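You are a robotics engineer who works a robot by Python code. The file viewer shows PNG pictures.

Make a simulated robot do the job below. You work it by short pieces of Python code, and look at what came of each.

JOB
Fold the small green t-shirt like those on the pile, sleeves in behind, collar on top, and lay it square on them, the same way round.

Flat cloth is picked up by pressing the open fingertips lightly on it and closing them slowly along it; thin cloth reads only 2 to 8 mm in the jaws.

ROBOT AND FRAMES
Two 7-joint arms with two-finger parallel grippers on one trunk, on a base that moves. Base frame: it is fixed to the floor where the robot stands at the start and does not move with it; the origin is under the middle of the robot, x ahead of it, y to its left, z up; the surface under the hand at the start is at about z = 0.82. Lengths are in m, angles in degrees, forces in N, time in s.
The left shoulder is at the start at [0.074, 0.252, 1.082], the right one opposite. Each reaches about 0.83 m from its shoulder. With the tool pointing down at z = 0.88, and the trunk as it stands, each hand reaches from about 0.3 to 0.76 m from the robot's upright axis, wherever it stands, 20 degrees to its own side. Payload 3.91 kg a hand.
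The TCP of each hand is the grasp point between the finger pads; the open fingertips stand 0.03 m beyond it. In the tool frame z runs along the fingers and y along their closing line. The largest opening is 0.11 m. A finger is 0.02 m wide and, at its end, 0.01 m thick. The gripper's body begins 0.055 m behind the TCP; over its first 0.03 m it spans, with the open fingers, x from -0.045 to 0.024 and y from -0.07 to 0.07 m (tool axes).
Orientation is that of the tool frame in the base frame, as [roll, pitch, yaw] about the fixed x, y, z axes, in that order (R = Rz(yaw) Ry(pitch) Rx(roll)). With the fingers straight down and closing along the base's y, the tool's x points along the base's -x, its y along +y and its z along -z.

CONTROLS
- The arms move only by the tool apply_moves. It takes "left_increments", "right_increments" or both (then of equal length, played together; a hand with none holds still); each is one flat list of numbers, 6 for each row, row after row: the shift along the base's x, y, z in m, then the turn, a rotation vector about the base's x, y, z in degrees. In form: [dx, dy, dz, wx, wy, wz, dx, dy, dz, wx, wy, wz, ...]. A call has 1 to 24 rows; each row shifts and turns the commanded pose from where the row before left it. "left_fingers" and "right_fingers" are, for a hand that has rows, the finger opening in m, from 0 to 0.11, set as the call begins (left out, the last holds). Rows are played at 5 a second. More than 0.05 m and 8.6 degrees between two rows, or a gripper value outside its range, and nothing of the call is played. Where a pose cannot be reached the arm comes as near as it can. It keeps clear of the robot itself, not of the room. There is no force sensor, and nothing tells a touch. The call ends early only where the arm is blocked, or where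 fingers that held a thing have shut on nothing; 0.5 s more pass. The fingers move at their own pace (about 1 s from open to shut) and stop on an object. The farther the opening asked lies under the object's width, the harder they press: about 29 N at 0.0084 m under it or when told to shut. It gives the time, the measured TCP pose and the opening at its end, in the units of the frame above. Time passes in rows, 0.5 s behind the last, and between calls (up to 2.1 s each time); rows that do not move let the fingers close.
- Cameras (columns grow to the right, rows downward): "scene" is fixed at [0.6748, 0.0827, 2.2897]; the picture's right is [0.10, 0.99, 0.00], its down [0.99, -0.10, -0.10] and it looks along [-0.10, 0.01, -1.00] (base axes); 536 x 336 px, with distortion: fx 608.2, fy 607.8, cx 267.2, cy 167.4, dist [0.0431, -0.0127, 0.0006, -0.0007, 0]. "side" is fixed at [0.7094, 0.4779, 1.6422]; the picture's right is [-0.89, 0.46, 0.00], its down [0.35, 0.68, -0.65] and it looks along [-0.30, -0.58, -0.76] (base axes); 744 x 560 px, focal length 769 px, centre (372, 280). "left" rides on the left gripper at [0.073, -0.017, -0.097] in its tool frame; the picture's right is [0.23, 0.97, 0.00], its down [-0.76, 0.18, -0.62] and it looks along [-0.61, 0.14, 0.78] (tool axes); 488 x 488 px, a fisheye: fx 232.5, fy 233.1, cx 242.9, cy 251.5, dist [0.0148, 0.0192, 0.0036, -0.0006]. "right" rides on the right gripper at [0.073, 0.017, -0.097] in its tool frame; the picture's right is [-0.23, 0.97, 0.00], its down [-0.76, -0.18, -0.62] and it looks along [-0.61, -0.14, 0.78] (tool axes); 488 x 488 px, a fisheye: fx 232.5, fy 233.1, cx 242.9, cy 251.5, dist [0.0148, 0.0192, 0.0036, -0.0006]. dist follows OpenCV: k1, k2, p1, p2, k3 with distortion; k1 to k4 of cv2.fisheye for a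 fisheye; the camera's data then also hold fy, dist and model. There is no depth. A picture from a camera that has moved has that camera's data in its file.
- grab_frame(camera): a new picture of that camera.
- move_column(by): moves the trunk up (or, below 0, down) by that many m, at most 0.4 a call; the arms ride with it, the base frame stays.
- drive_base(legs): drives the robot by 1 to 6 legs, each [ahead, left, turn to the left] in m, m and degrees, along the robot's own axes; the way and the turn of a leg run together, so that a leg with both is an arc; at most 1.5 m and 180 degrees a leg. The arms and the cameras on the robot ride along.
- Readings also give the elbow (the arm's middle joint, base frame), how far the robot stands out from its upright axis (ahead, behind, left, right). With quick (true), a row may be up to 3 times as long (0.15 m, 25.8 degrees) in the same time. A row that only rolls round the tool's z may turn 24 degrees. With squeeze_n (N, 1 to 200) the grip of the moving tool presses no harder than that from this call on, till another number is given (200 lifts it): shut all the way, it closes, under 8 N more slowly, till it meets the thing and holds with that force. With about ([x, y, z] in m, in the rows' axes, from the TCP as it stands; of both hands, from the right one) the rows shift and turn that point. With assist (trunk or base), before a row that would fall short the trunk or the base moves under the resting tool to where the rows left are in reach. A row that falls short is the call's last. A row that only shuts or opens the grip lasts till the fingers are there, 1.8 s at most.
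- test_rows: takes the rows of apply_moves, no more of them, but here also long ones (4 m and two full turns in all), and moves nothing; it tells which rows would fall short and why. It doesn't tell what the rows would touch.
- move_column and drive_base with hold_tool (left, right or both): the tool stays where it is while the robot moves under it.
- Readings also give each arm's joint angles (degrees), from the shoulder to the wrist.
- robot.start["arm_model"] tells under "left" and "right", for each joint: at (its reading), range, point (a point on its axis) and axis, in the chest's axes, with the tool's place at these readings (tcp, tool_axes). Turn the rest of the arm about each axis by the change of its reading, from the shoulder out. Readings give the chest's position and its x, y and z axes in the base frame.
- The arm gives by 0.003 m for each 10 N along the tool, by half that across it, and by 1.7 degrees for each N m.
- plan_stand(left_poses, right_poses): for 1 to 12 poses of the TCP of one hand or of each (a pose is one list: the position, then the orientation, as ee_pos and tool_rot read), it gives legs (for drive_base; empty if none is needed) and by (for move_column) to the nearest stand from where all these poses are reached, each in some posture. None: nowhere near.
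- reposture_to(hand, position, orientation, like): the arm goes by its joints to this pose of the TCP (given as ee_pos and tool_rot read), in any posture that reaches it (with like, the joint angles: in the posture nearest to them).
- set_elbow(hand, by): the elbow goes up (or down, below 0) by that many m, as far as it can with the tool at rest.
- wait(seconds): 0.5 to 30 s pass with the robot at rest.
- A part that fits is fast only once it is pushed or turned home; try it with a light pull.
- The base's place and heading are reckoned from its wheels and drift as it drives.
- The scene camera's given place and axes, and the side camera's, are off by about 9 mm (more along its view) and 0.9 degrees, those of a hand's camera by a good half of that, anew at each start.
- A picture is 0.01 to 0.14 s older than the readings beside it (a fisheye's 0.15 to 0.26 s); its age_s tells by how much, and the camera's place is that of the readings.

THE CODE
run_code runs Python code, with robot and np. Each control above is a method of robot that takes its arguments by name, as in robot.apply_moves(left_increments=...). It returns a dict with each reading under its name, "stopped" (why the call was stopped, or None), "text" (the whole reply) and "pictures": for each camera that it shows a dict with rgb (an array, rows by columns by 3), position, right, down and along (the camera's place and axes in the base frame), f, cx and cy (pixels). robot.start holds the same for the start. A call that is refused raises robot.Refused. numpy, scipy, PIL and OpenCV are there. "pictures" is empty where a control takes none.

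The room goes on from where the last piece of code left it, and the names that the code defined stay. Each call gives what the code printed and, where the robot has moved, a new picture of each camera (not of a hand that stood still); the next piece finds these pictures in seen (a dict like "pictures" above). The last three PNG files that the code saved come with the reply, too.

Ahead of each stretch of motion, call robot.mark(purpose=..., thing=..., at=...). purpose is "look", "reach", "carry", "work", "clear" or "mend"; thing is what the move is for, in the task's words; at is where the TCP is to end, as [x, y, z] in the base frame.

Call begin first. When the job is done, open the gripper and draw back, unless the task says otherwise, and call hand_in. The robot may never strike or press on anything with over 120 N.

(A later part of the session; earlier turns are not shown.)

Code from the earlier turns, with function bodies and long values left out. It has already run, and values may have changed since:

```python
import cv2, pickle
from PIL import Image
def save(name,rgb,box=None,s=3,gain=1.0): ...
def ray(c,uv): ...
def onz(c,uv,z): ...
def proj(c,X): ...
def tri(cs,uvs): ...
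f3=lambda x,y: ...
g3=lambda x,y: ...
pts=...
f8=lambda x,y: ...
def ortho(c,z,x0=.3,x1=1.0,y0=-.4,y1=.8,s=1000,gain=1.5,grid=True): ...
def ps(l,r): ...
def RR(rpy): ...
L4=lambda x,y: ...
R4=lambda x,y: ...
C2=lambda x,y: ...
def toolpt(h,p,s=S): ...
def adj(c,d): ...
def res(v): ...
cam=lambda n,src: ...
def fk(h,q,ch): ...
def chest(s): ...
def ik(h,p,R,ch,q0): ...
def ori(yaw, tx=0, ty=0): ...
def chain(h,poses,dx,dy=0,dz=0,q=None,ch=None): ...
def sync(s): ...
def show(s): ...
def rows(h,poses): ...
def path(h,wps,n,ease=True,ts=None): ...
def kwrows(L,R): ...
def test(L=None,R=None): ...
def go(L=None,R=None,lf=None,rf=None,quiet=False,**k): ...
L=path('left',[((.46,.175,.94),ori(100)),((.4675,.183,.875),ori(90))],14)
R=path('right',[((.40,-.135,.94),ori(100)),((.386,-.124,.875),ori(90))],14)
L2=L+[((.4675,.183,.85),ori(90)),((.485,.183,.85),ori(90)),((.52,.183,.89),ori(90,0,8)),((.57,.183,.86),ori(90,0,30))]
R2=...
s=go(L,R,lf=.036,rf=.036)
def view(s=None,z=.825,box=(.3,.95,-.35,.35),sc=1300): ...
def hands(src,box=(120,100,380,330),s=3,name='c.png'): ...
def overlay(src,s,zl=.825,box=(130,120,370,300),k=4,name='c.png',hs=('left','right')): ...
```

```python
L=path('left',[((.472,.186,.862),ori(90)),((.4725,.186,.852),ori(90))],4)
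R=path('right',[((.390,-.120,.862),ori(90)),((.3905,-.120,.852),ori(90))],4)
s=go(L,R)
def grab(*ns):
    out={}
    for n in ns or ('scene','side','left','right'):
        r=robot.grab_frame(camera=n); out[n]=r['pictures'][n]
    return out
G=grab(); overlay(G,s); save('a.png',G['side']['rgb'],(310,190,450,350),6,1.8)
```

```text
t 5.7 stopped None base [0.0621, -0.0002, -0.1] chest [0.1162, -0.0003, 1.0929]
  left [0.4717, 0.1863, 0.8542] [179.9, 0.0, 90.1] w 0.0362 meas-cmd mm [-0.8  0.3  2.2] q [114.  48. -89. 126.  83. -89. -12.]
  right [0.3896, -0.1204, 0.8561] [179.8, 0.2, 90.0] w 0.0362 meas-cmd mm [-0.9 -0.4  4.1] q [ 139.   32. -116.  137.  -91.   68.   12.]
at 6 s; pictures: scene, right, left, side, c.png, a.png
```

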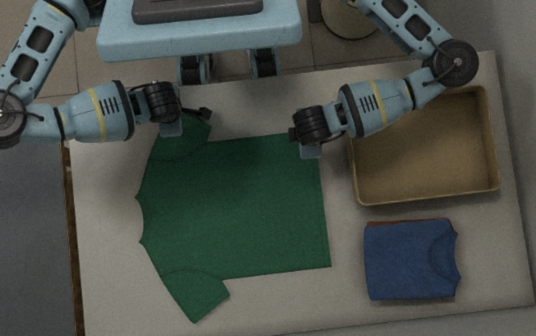

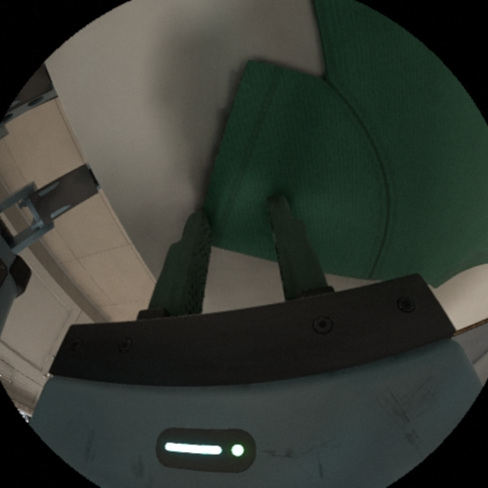

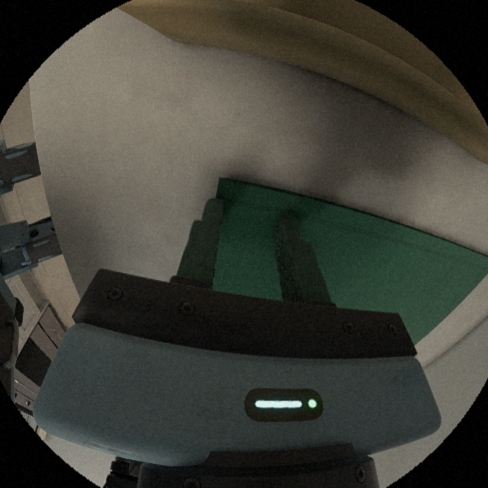

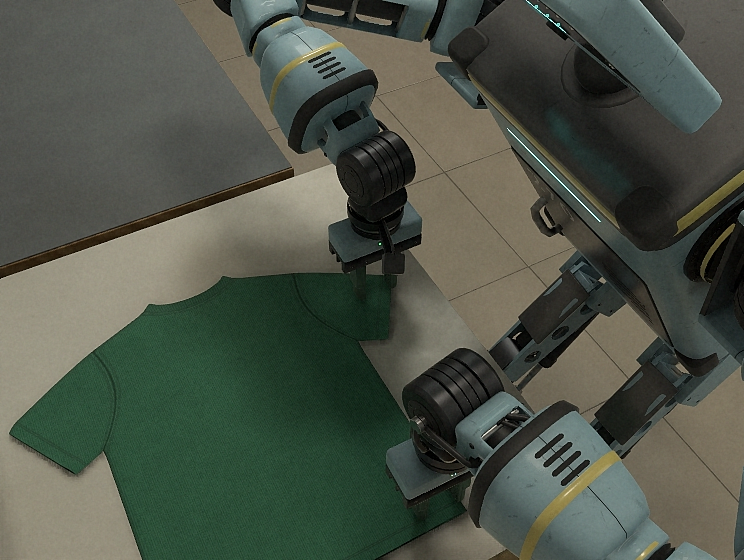

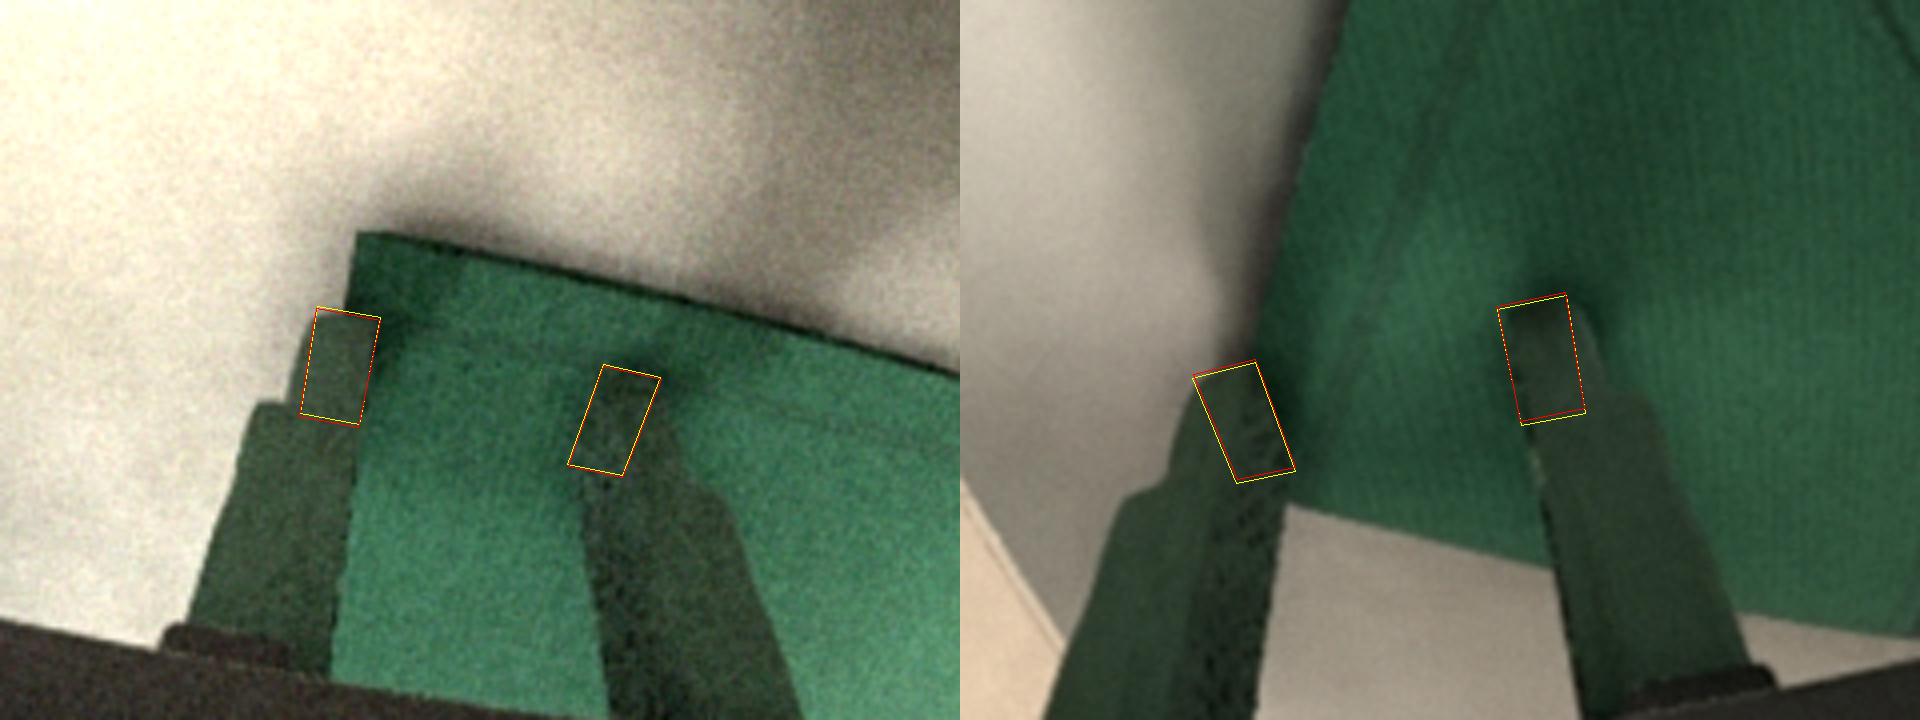

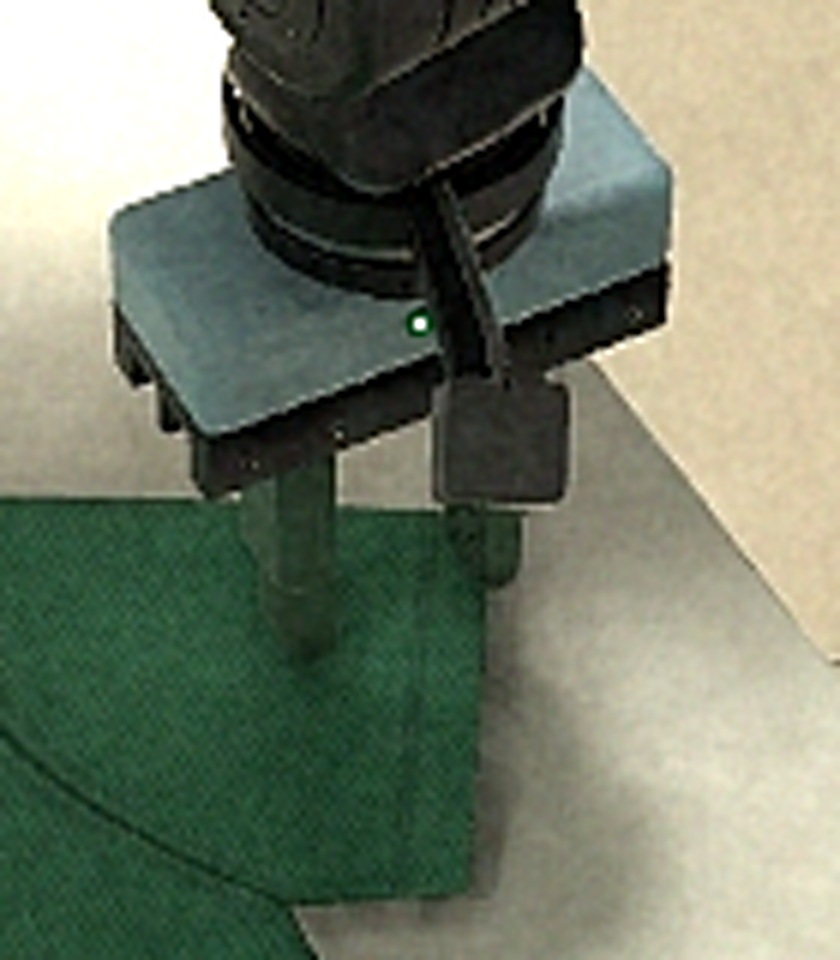

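```python
L=path('left',[((.4865,.186,.8522),ori(90))],5,ease=False)
R=path('right',[((.4045,-.120,.8538),ori(90))],5,ease=False)
L+=L[-1:]*2;R+=R[-1:]*2
s=go(L,R,lf=0,rf=0,squeeze_n=7)
G=grab(); hands(G,(130,100,370,320),4); save('a.png',G['side']['rgb'],(310,190,450,350),6,1.8)
```

```text
t 7.9 stopped None base [0.0622, -0.0001, -0.1] chest [0.1166, -0.0003, 1.0928]
  left [0.4861, 0.1862, 0.8542] [179.6, 0.1, 90.2] w 0.0046 meas-cmd mm [-0.4  0.2  2. ] q [114.  47. -89. 123.  83. -89. -14.]
  right [0.4035, -0.1199, 0.8564] [179.8, 0.0, 90.0] w 0.006 meas-cmd mm [-1.   0.1  2.6] q [ 139.   32. -116.  135.  -90.   68.    9.]
at 8 s; pictures: scene, right, left, side, c.png, a.png
```

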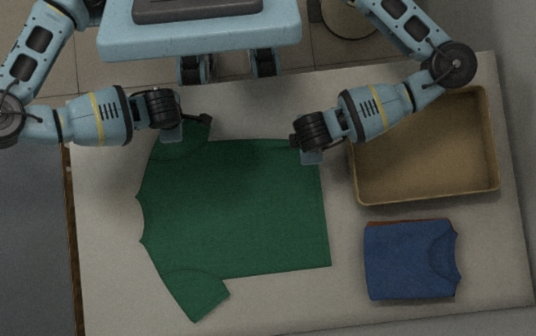

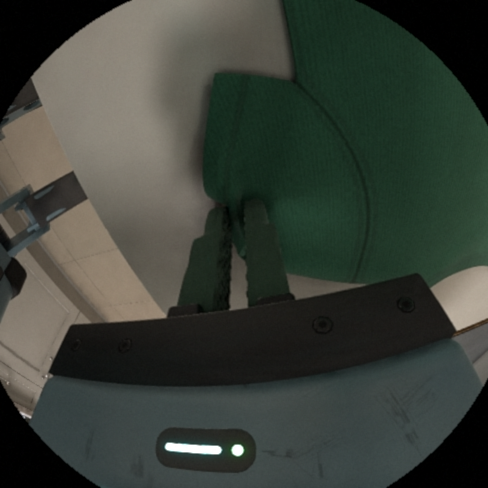

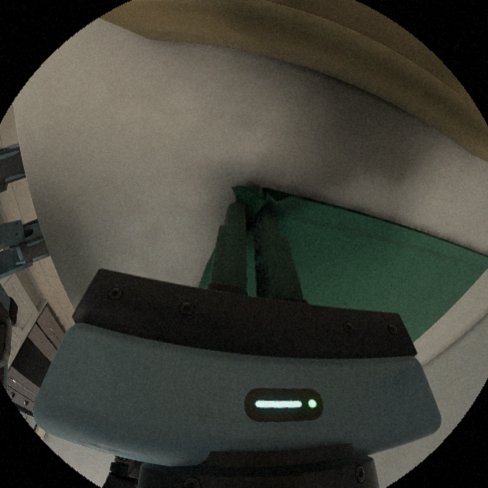

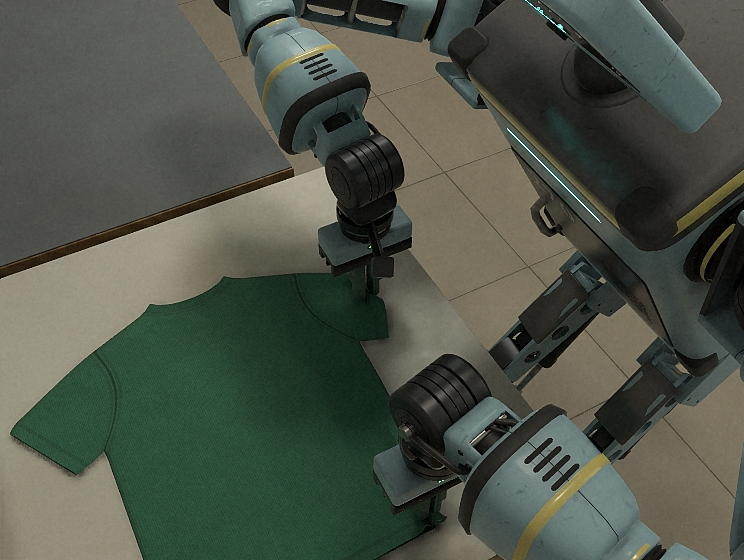

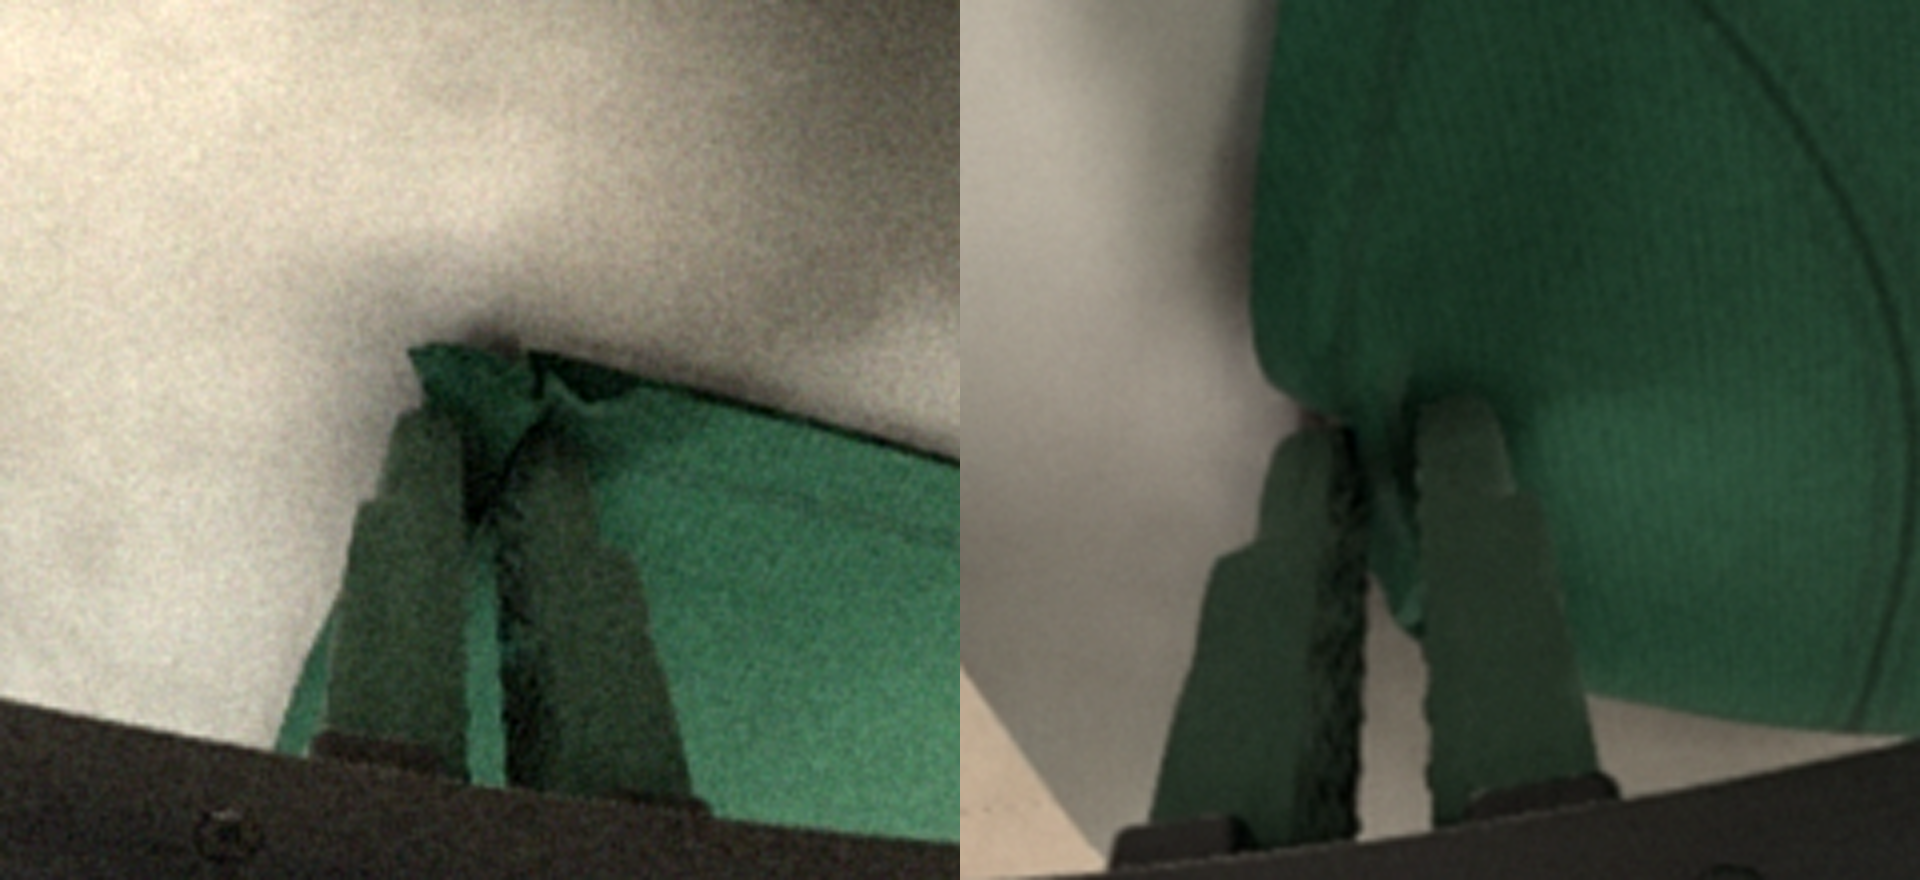

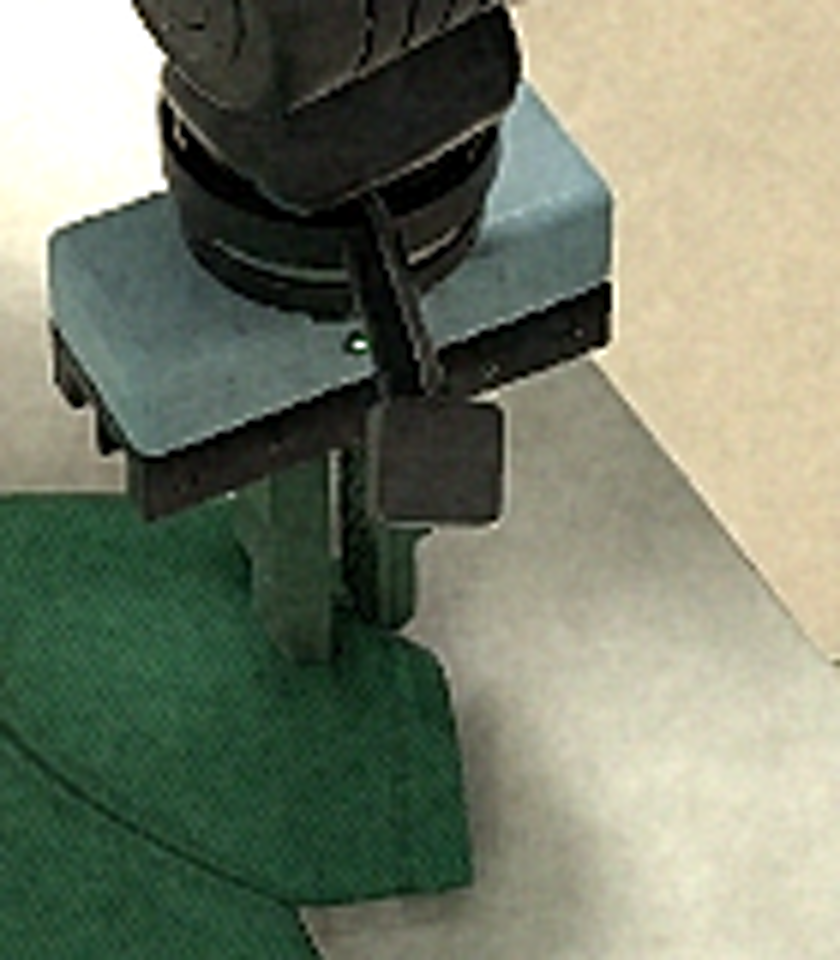

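```python
def tip(p,R): return (np.array(p,float)-R[:,2]*.03,R)
def arc(x0,x1,y0,y1,z0,z1,H,t0,t1,a0,a1,n,yaw=90):
    out=[]
    for a in np.linspace(a0,a1,n+1)[1:]:
        u=(1-np.cos(np.radians(a)))/2; f=a/180
        out.append(tip((x0+(x1-x0)*u,y0+(y1-y0)*f,z0+(z1-z0)*f+H*np.sin(np.radians(a))),ori(yaw,0,t0+(t1-t0)*f)))
    return out
robot.mark(purpose='work',thing='green t-shirt: fold the near side and sleeve in',at=[0.665,-0.12,0.868])
AL=(.4865,.572,.186,.189,.825,.838,.042,0,40); AR=(.4045,.652,-.120,-.122,.827,.840,.108,0,26)
L=arc(*AL,0,100,8);R=arc(*AR,0,100,8)
test(L+arc(*AL,100,180,7),R+arc(*AR,100,180,7))
s=go(L,R,squeeze_n=15)
G=grab(); hands(G,(60,20,440,330),2.5); save('a.png',G['side']['rgb'],(180,180,520,560),3,1.8)
```

```text
left_increments 15 max step 0.013 m 2.8 deg
right_increments 15 max step 0.028 m 1.8 deg
every row is in reach
t 10.0 stopped None base [0.0622, -0.0001, -0.1] chest [0.1171, -0.0003, 1.0938]
  left [0.5482, 0.1876, 0.902] [-157.9, 0.1, 90.3] w 0.0042 meas-cmd mm [ 0.2 -0.1  0.6] q [ 118.   36.  -86.   92.  106. -104.  -32.]
  right [0.5567, -0.1208, 0.9707] [-165.3, 0.0, 90.1] w 0.0043 meas-cmd mm [-0.5  0.3  1.1] q [ 141.   26. -106.   90.  -59.   90.  -30.]
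at 10 s; pictures: scene, right, left, side, c.png, a.png
```

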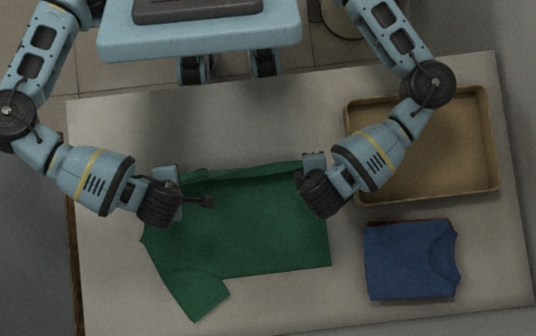

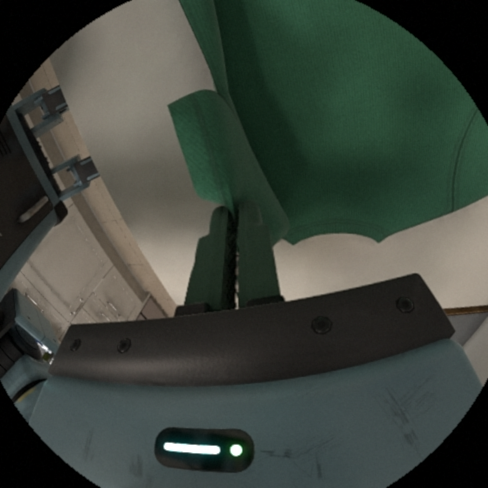

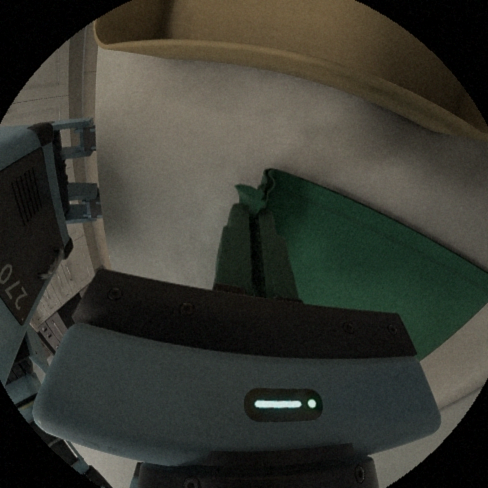

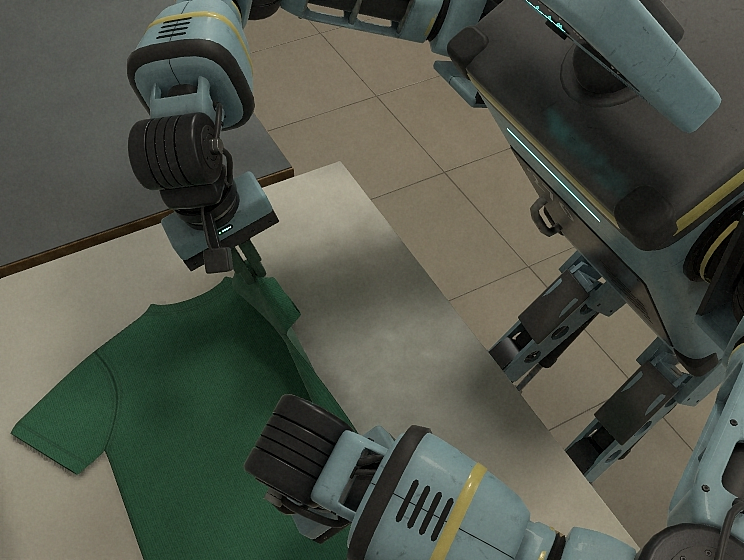

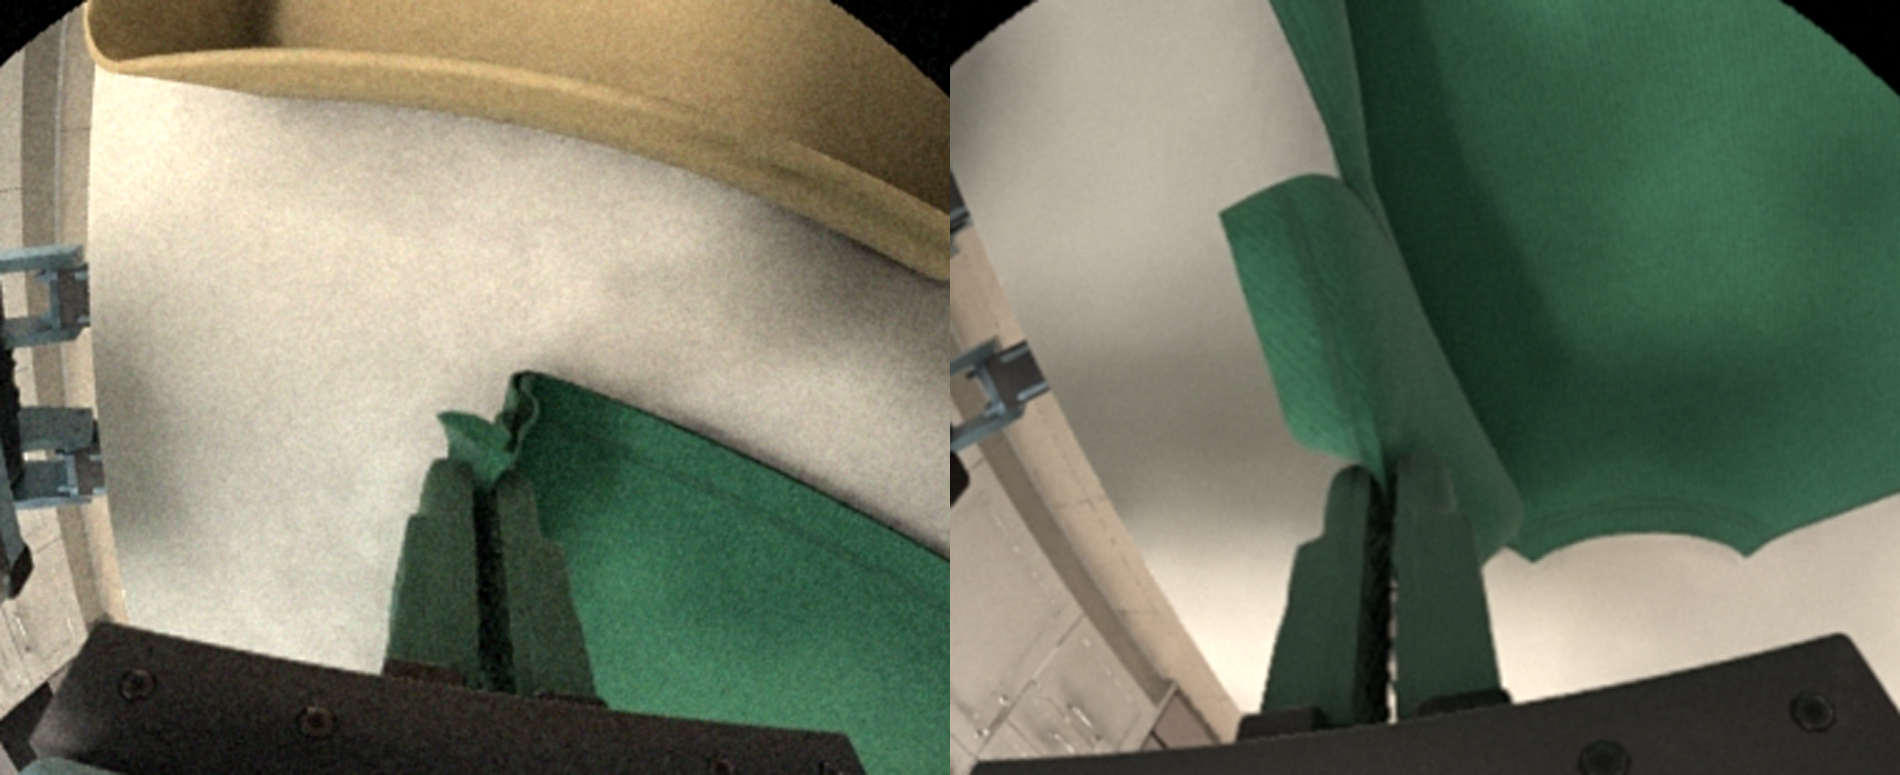

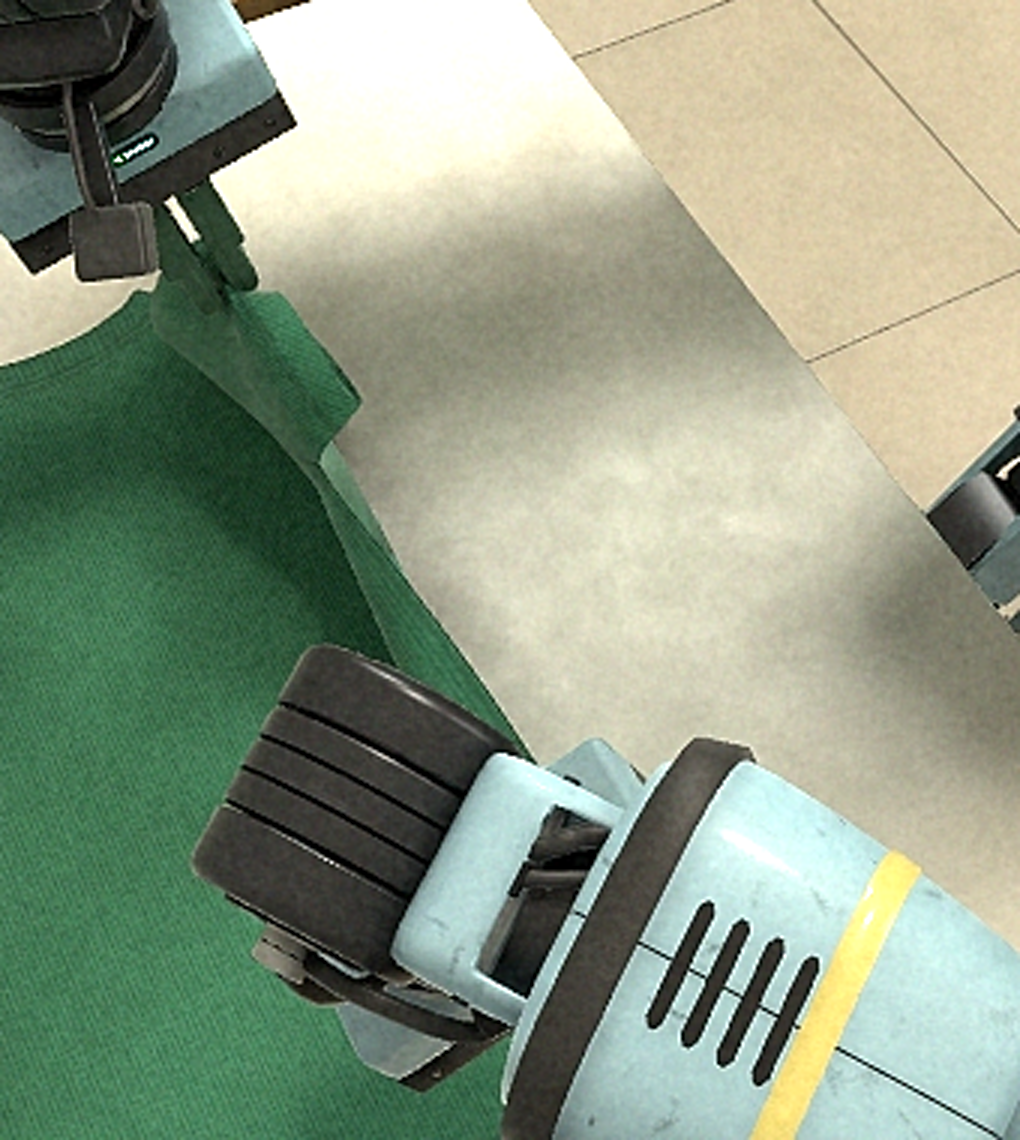

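```python
L=arc(*AL,100,180,7);R=arc(*AR,100,180,7)
s=go(L,R)
G=grab(); hands(G,(60,20,440,330),2.5)
def view(src,z=.83,box=(.42,.92,-.32,.30),sc=1500):
    Image.fromarray(np.hstack([ortho(cam('side',src),z,*box,s=sc,gain=1.8),ortho(cam('scene',src),z,*box,s=sc,gain=1.8)])).save('a.png')
view(G)
```

```text
t 12.8 stopped None base [0.0622, -0.0001, -0.1] chest [0.117, -0.0001, 1.0933]
  left [0.5902, 0.1889, 0.8618] [-140.4, 0.0, 90.2] w 0.004 meas-cmd mm [-1.1 -0.1  0.8] q [ 119.   22. -101.   60.  119. -110.  -50.]
  right [0.664, -0.1213, 0.8681] [-154.1, -0.1, 89.9] w 0.0043 meas-cmd mm [-1.2  0.7  1.1] q [ 122.    4. -110.   35.  -60.  103.  -60.]
at 13 s; pictures: scene, right, left, side, c.png, a.png
```

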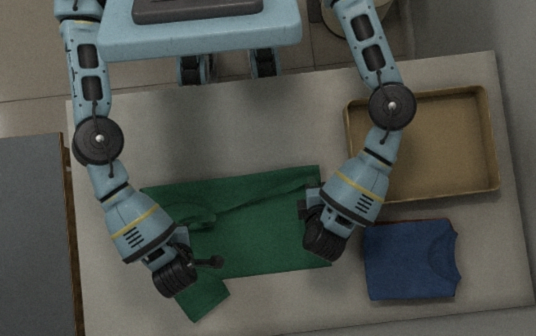

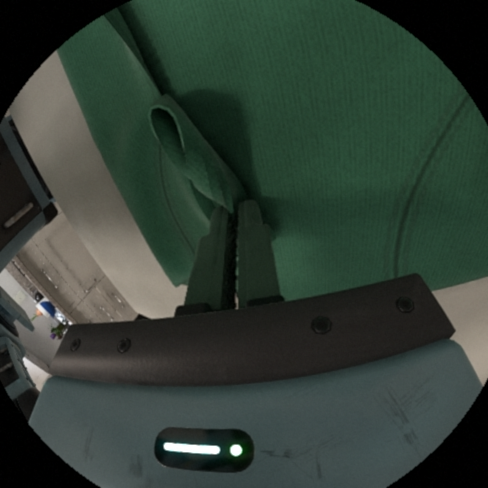

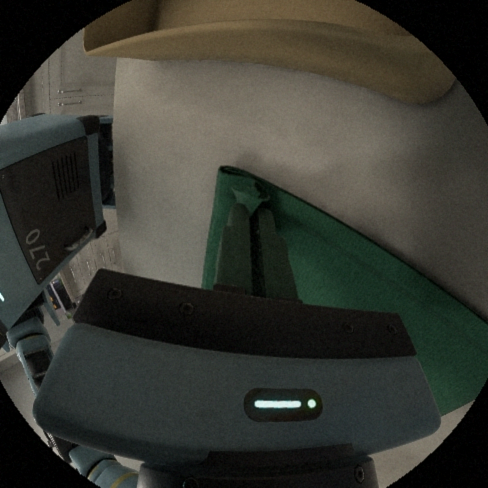

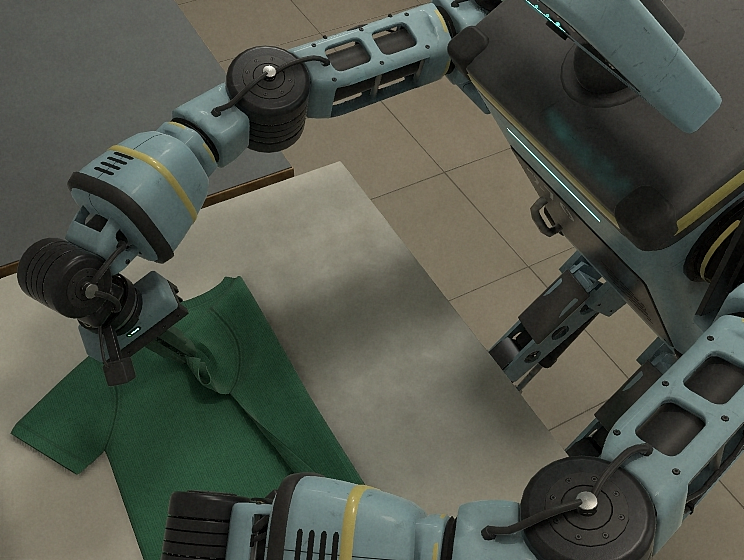

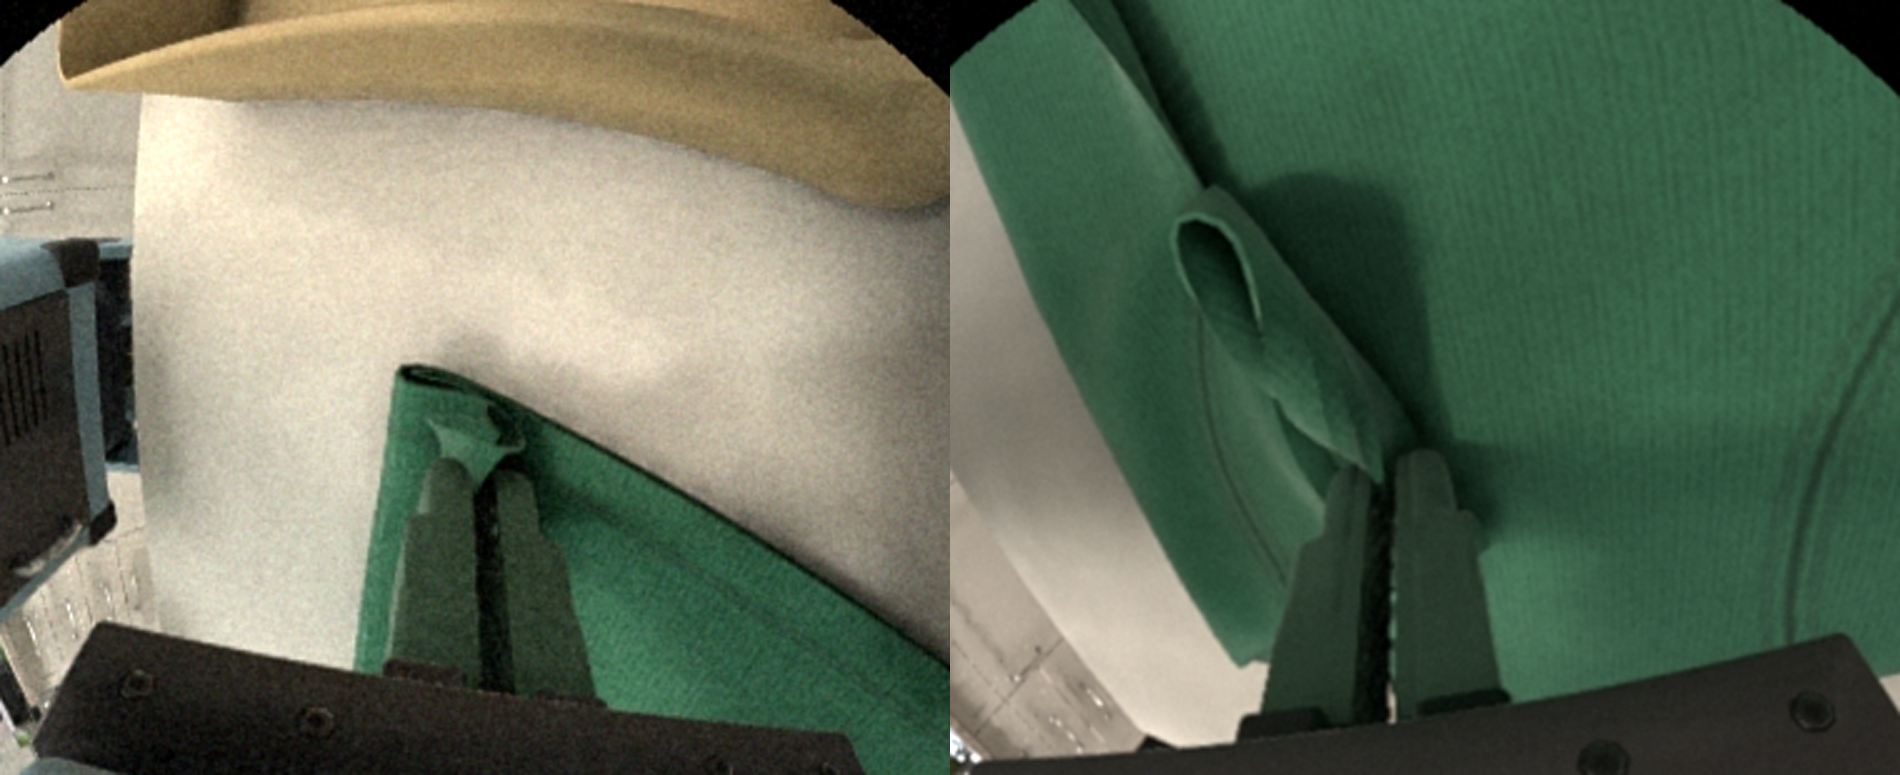

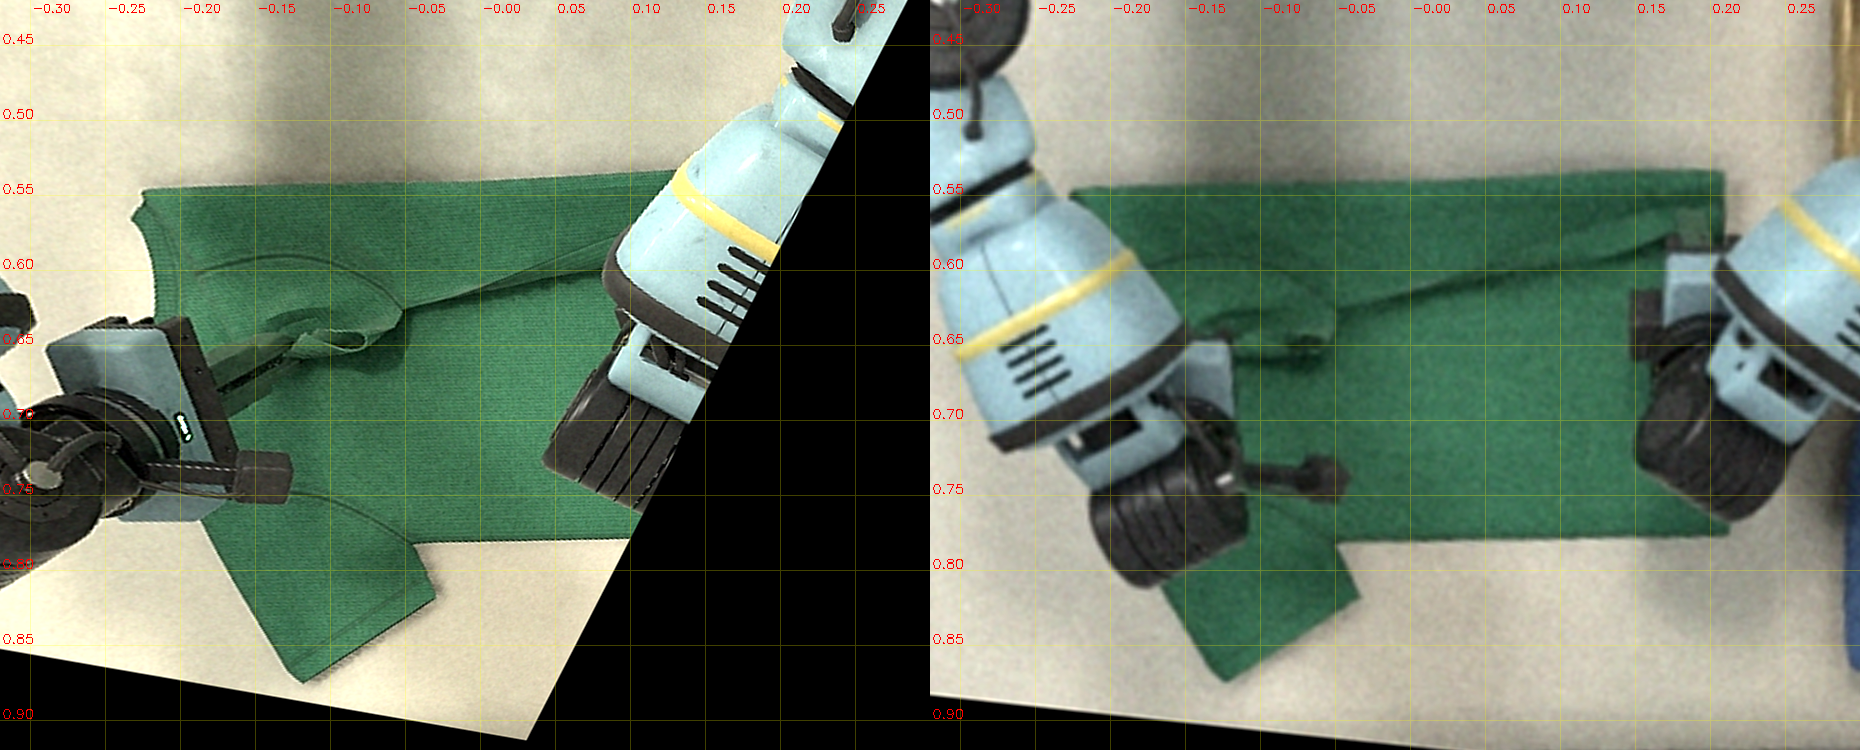

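```python
robot.mark(purpose='work',thing='green t-shirt: set the near fold to the width of the pile',at=[0.638,-0.122,0.868])
L=path('left',[tip((.563,.189,.846),ori(90,0,41)),tip((.558,.189,.838),ori(90,0,42))],6)
R=path('right',[tip((.634,-.122,.862),ori(90,0,29)),tip((.625,-.122,.842),ori(90,0,32))],6)
test(L,R)
s=go(L,R)
G=grab(); hands(G,(60,20,440,330),2.5); view(G)
```

```text
left_increments 6 max step 0.004 m 0.4 deg
right_increments 6 max step 0.010 m 1.3 deg
every row is in reach
t 14.5 stopped None base [0.0622, -0.0001, -0.1] chest [0.117, -0.0003, 1.0928]
  left [0.5769, 0.1892, 0.8602] [-138.0, 0.2, 90.2] w 0.004 meas-cmd mm [-1.2  0.2 -0.1] q [ 120.   23. -105.   62.  123. -109.  -50.]
  right [0.6401, -0.1216, 0.8678] [-147.7, -0.2, 89.9] w 0.0043 meas-cmd mm [-0.8  0.4  0.4] q [ 122.    6. -109.   39.  -58.  107.  -57.]
at 15 s; pictures: scene, right, left, side, c.png, a.png
```

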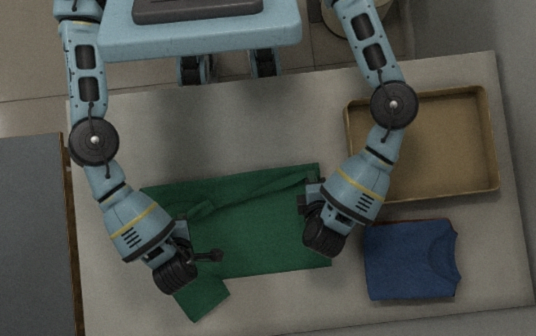

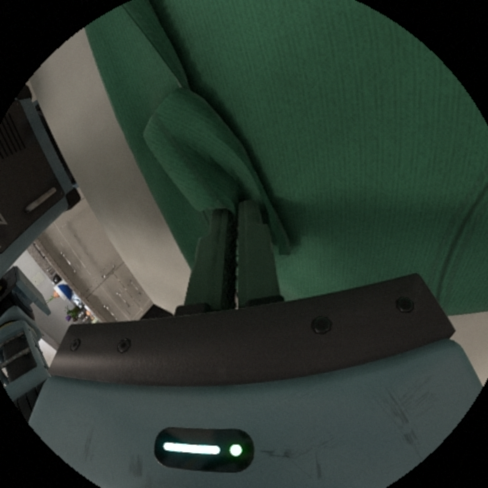

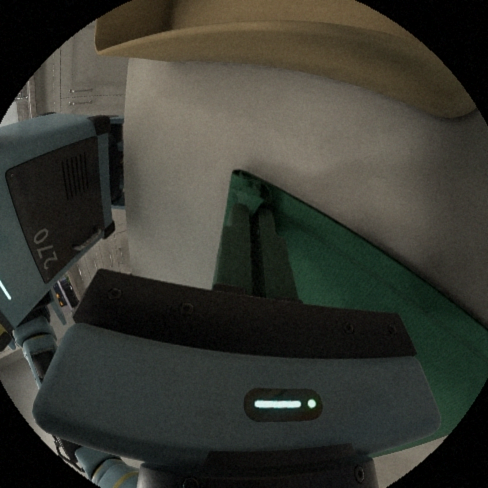

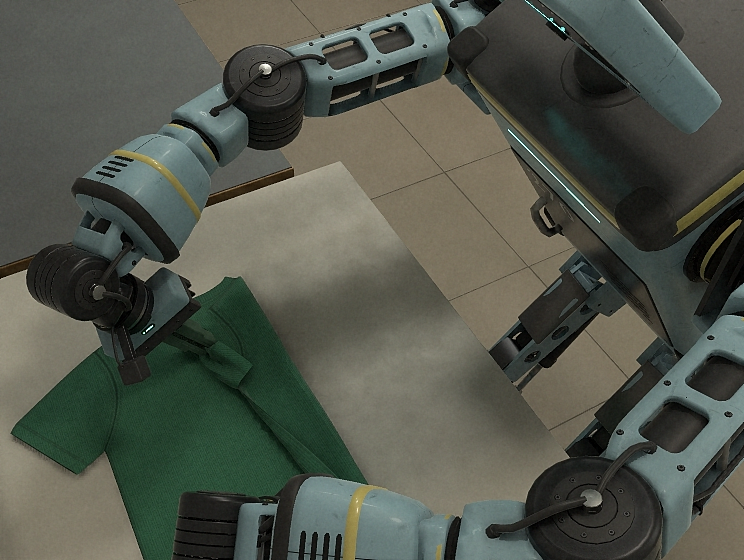

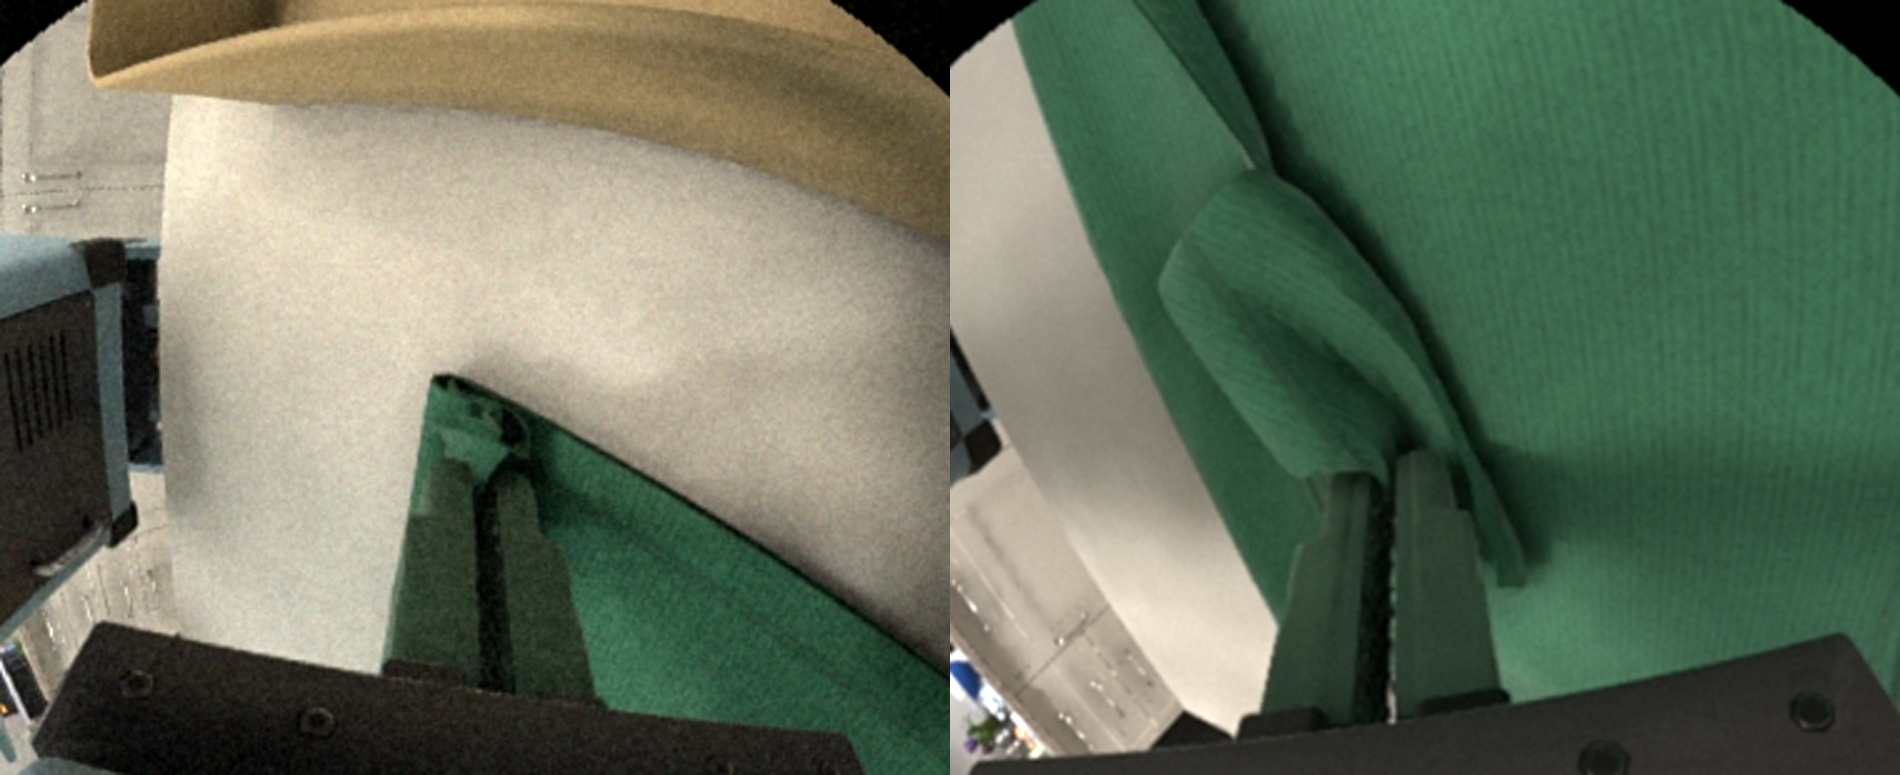

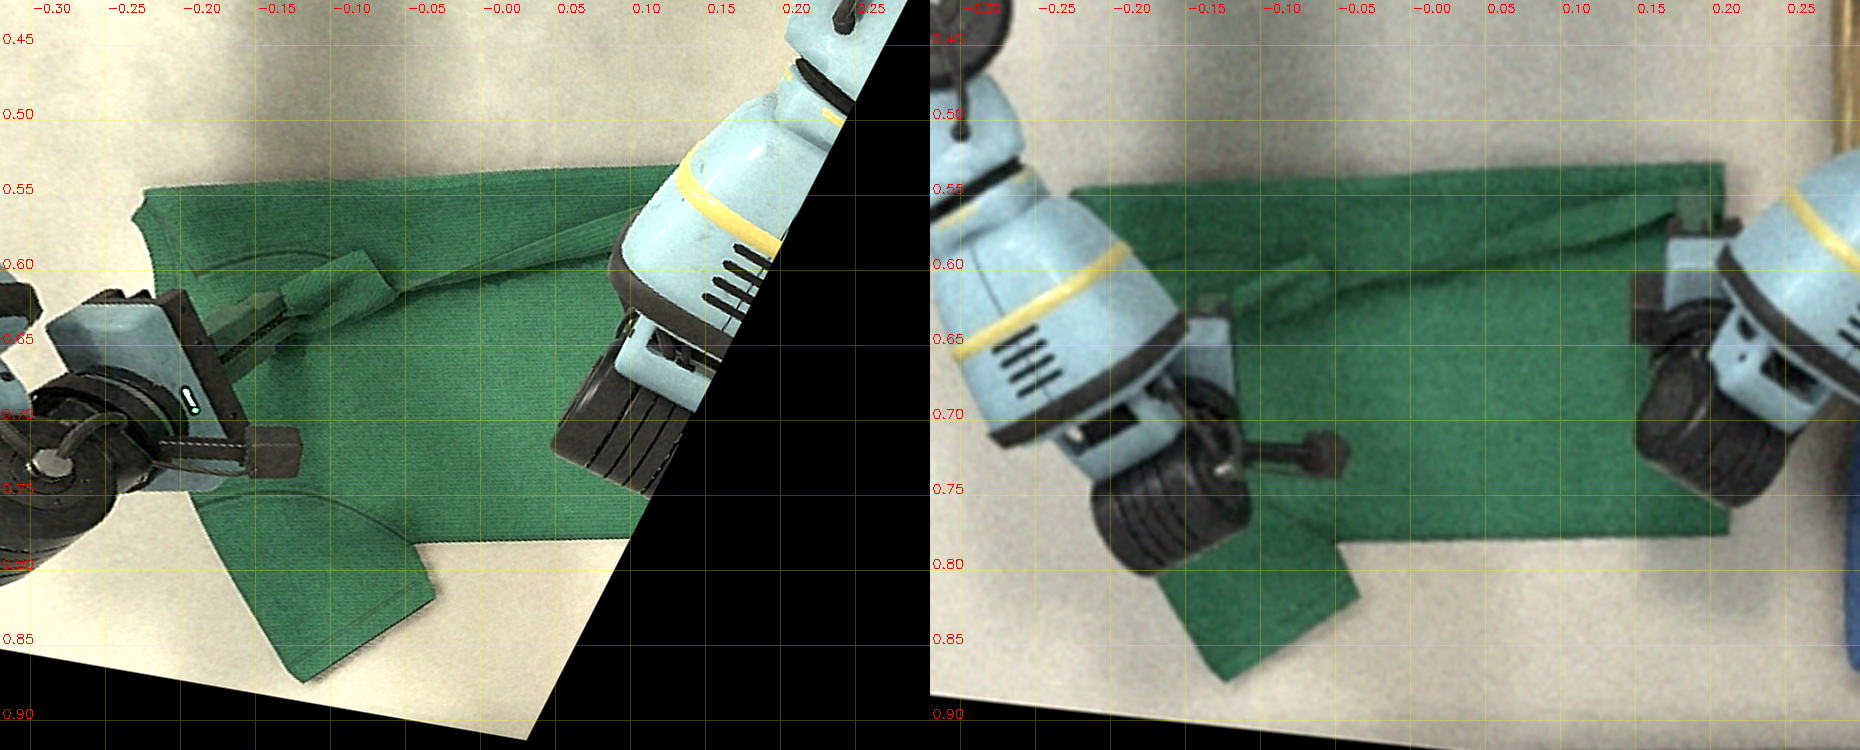

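```python
robot.mark(purpose='mend',thing='green t-shirt: lay the near fold again, 16 mm further out at the shoulder',at=[0.64,-0.122,0.866])
L=path('left',[tip((.548,.189,.856),ori(90,0,34)),tip((.528,.188,.863),ori(90,0,26))],7)
R=path('right',[tip((.595,-.122,.905),ori(90,0,22)),tip((.548,-.122,.928),ori(90,0,14)),tip((.508,-.122,.922),ori(90,0,10))],7)
s=go(L,R)
G=grab(); hands(G,(60,20,440,330),2.5); view(G)
```

```text
t 16.4 stopped None base [0.0621, -0.0001, -0.1] chest [0.1168, -0.0003, 1.0944]
  left [0.5405, 0.1883, 0.8906] [-153.9, 0.4, 90.1] w 0.004 meas-cmd mm [-0.7  0.3  0.6] q [ 127.   35. -103.   90.  116.  -96.  -36.]
  right [0.512, -0.1213, 0.9527] [-169.9, 0.2, 89.9] w 0.0042 meas-cmd mm [-1.2  0.7  1.2] q [ 141.   31. -106.  106.  -65.   84.  -20.]
at 16 s; pictures: scene, right, left, side, c.png, a.png
```

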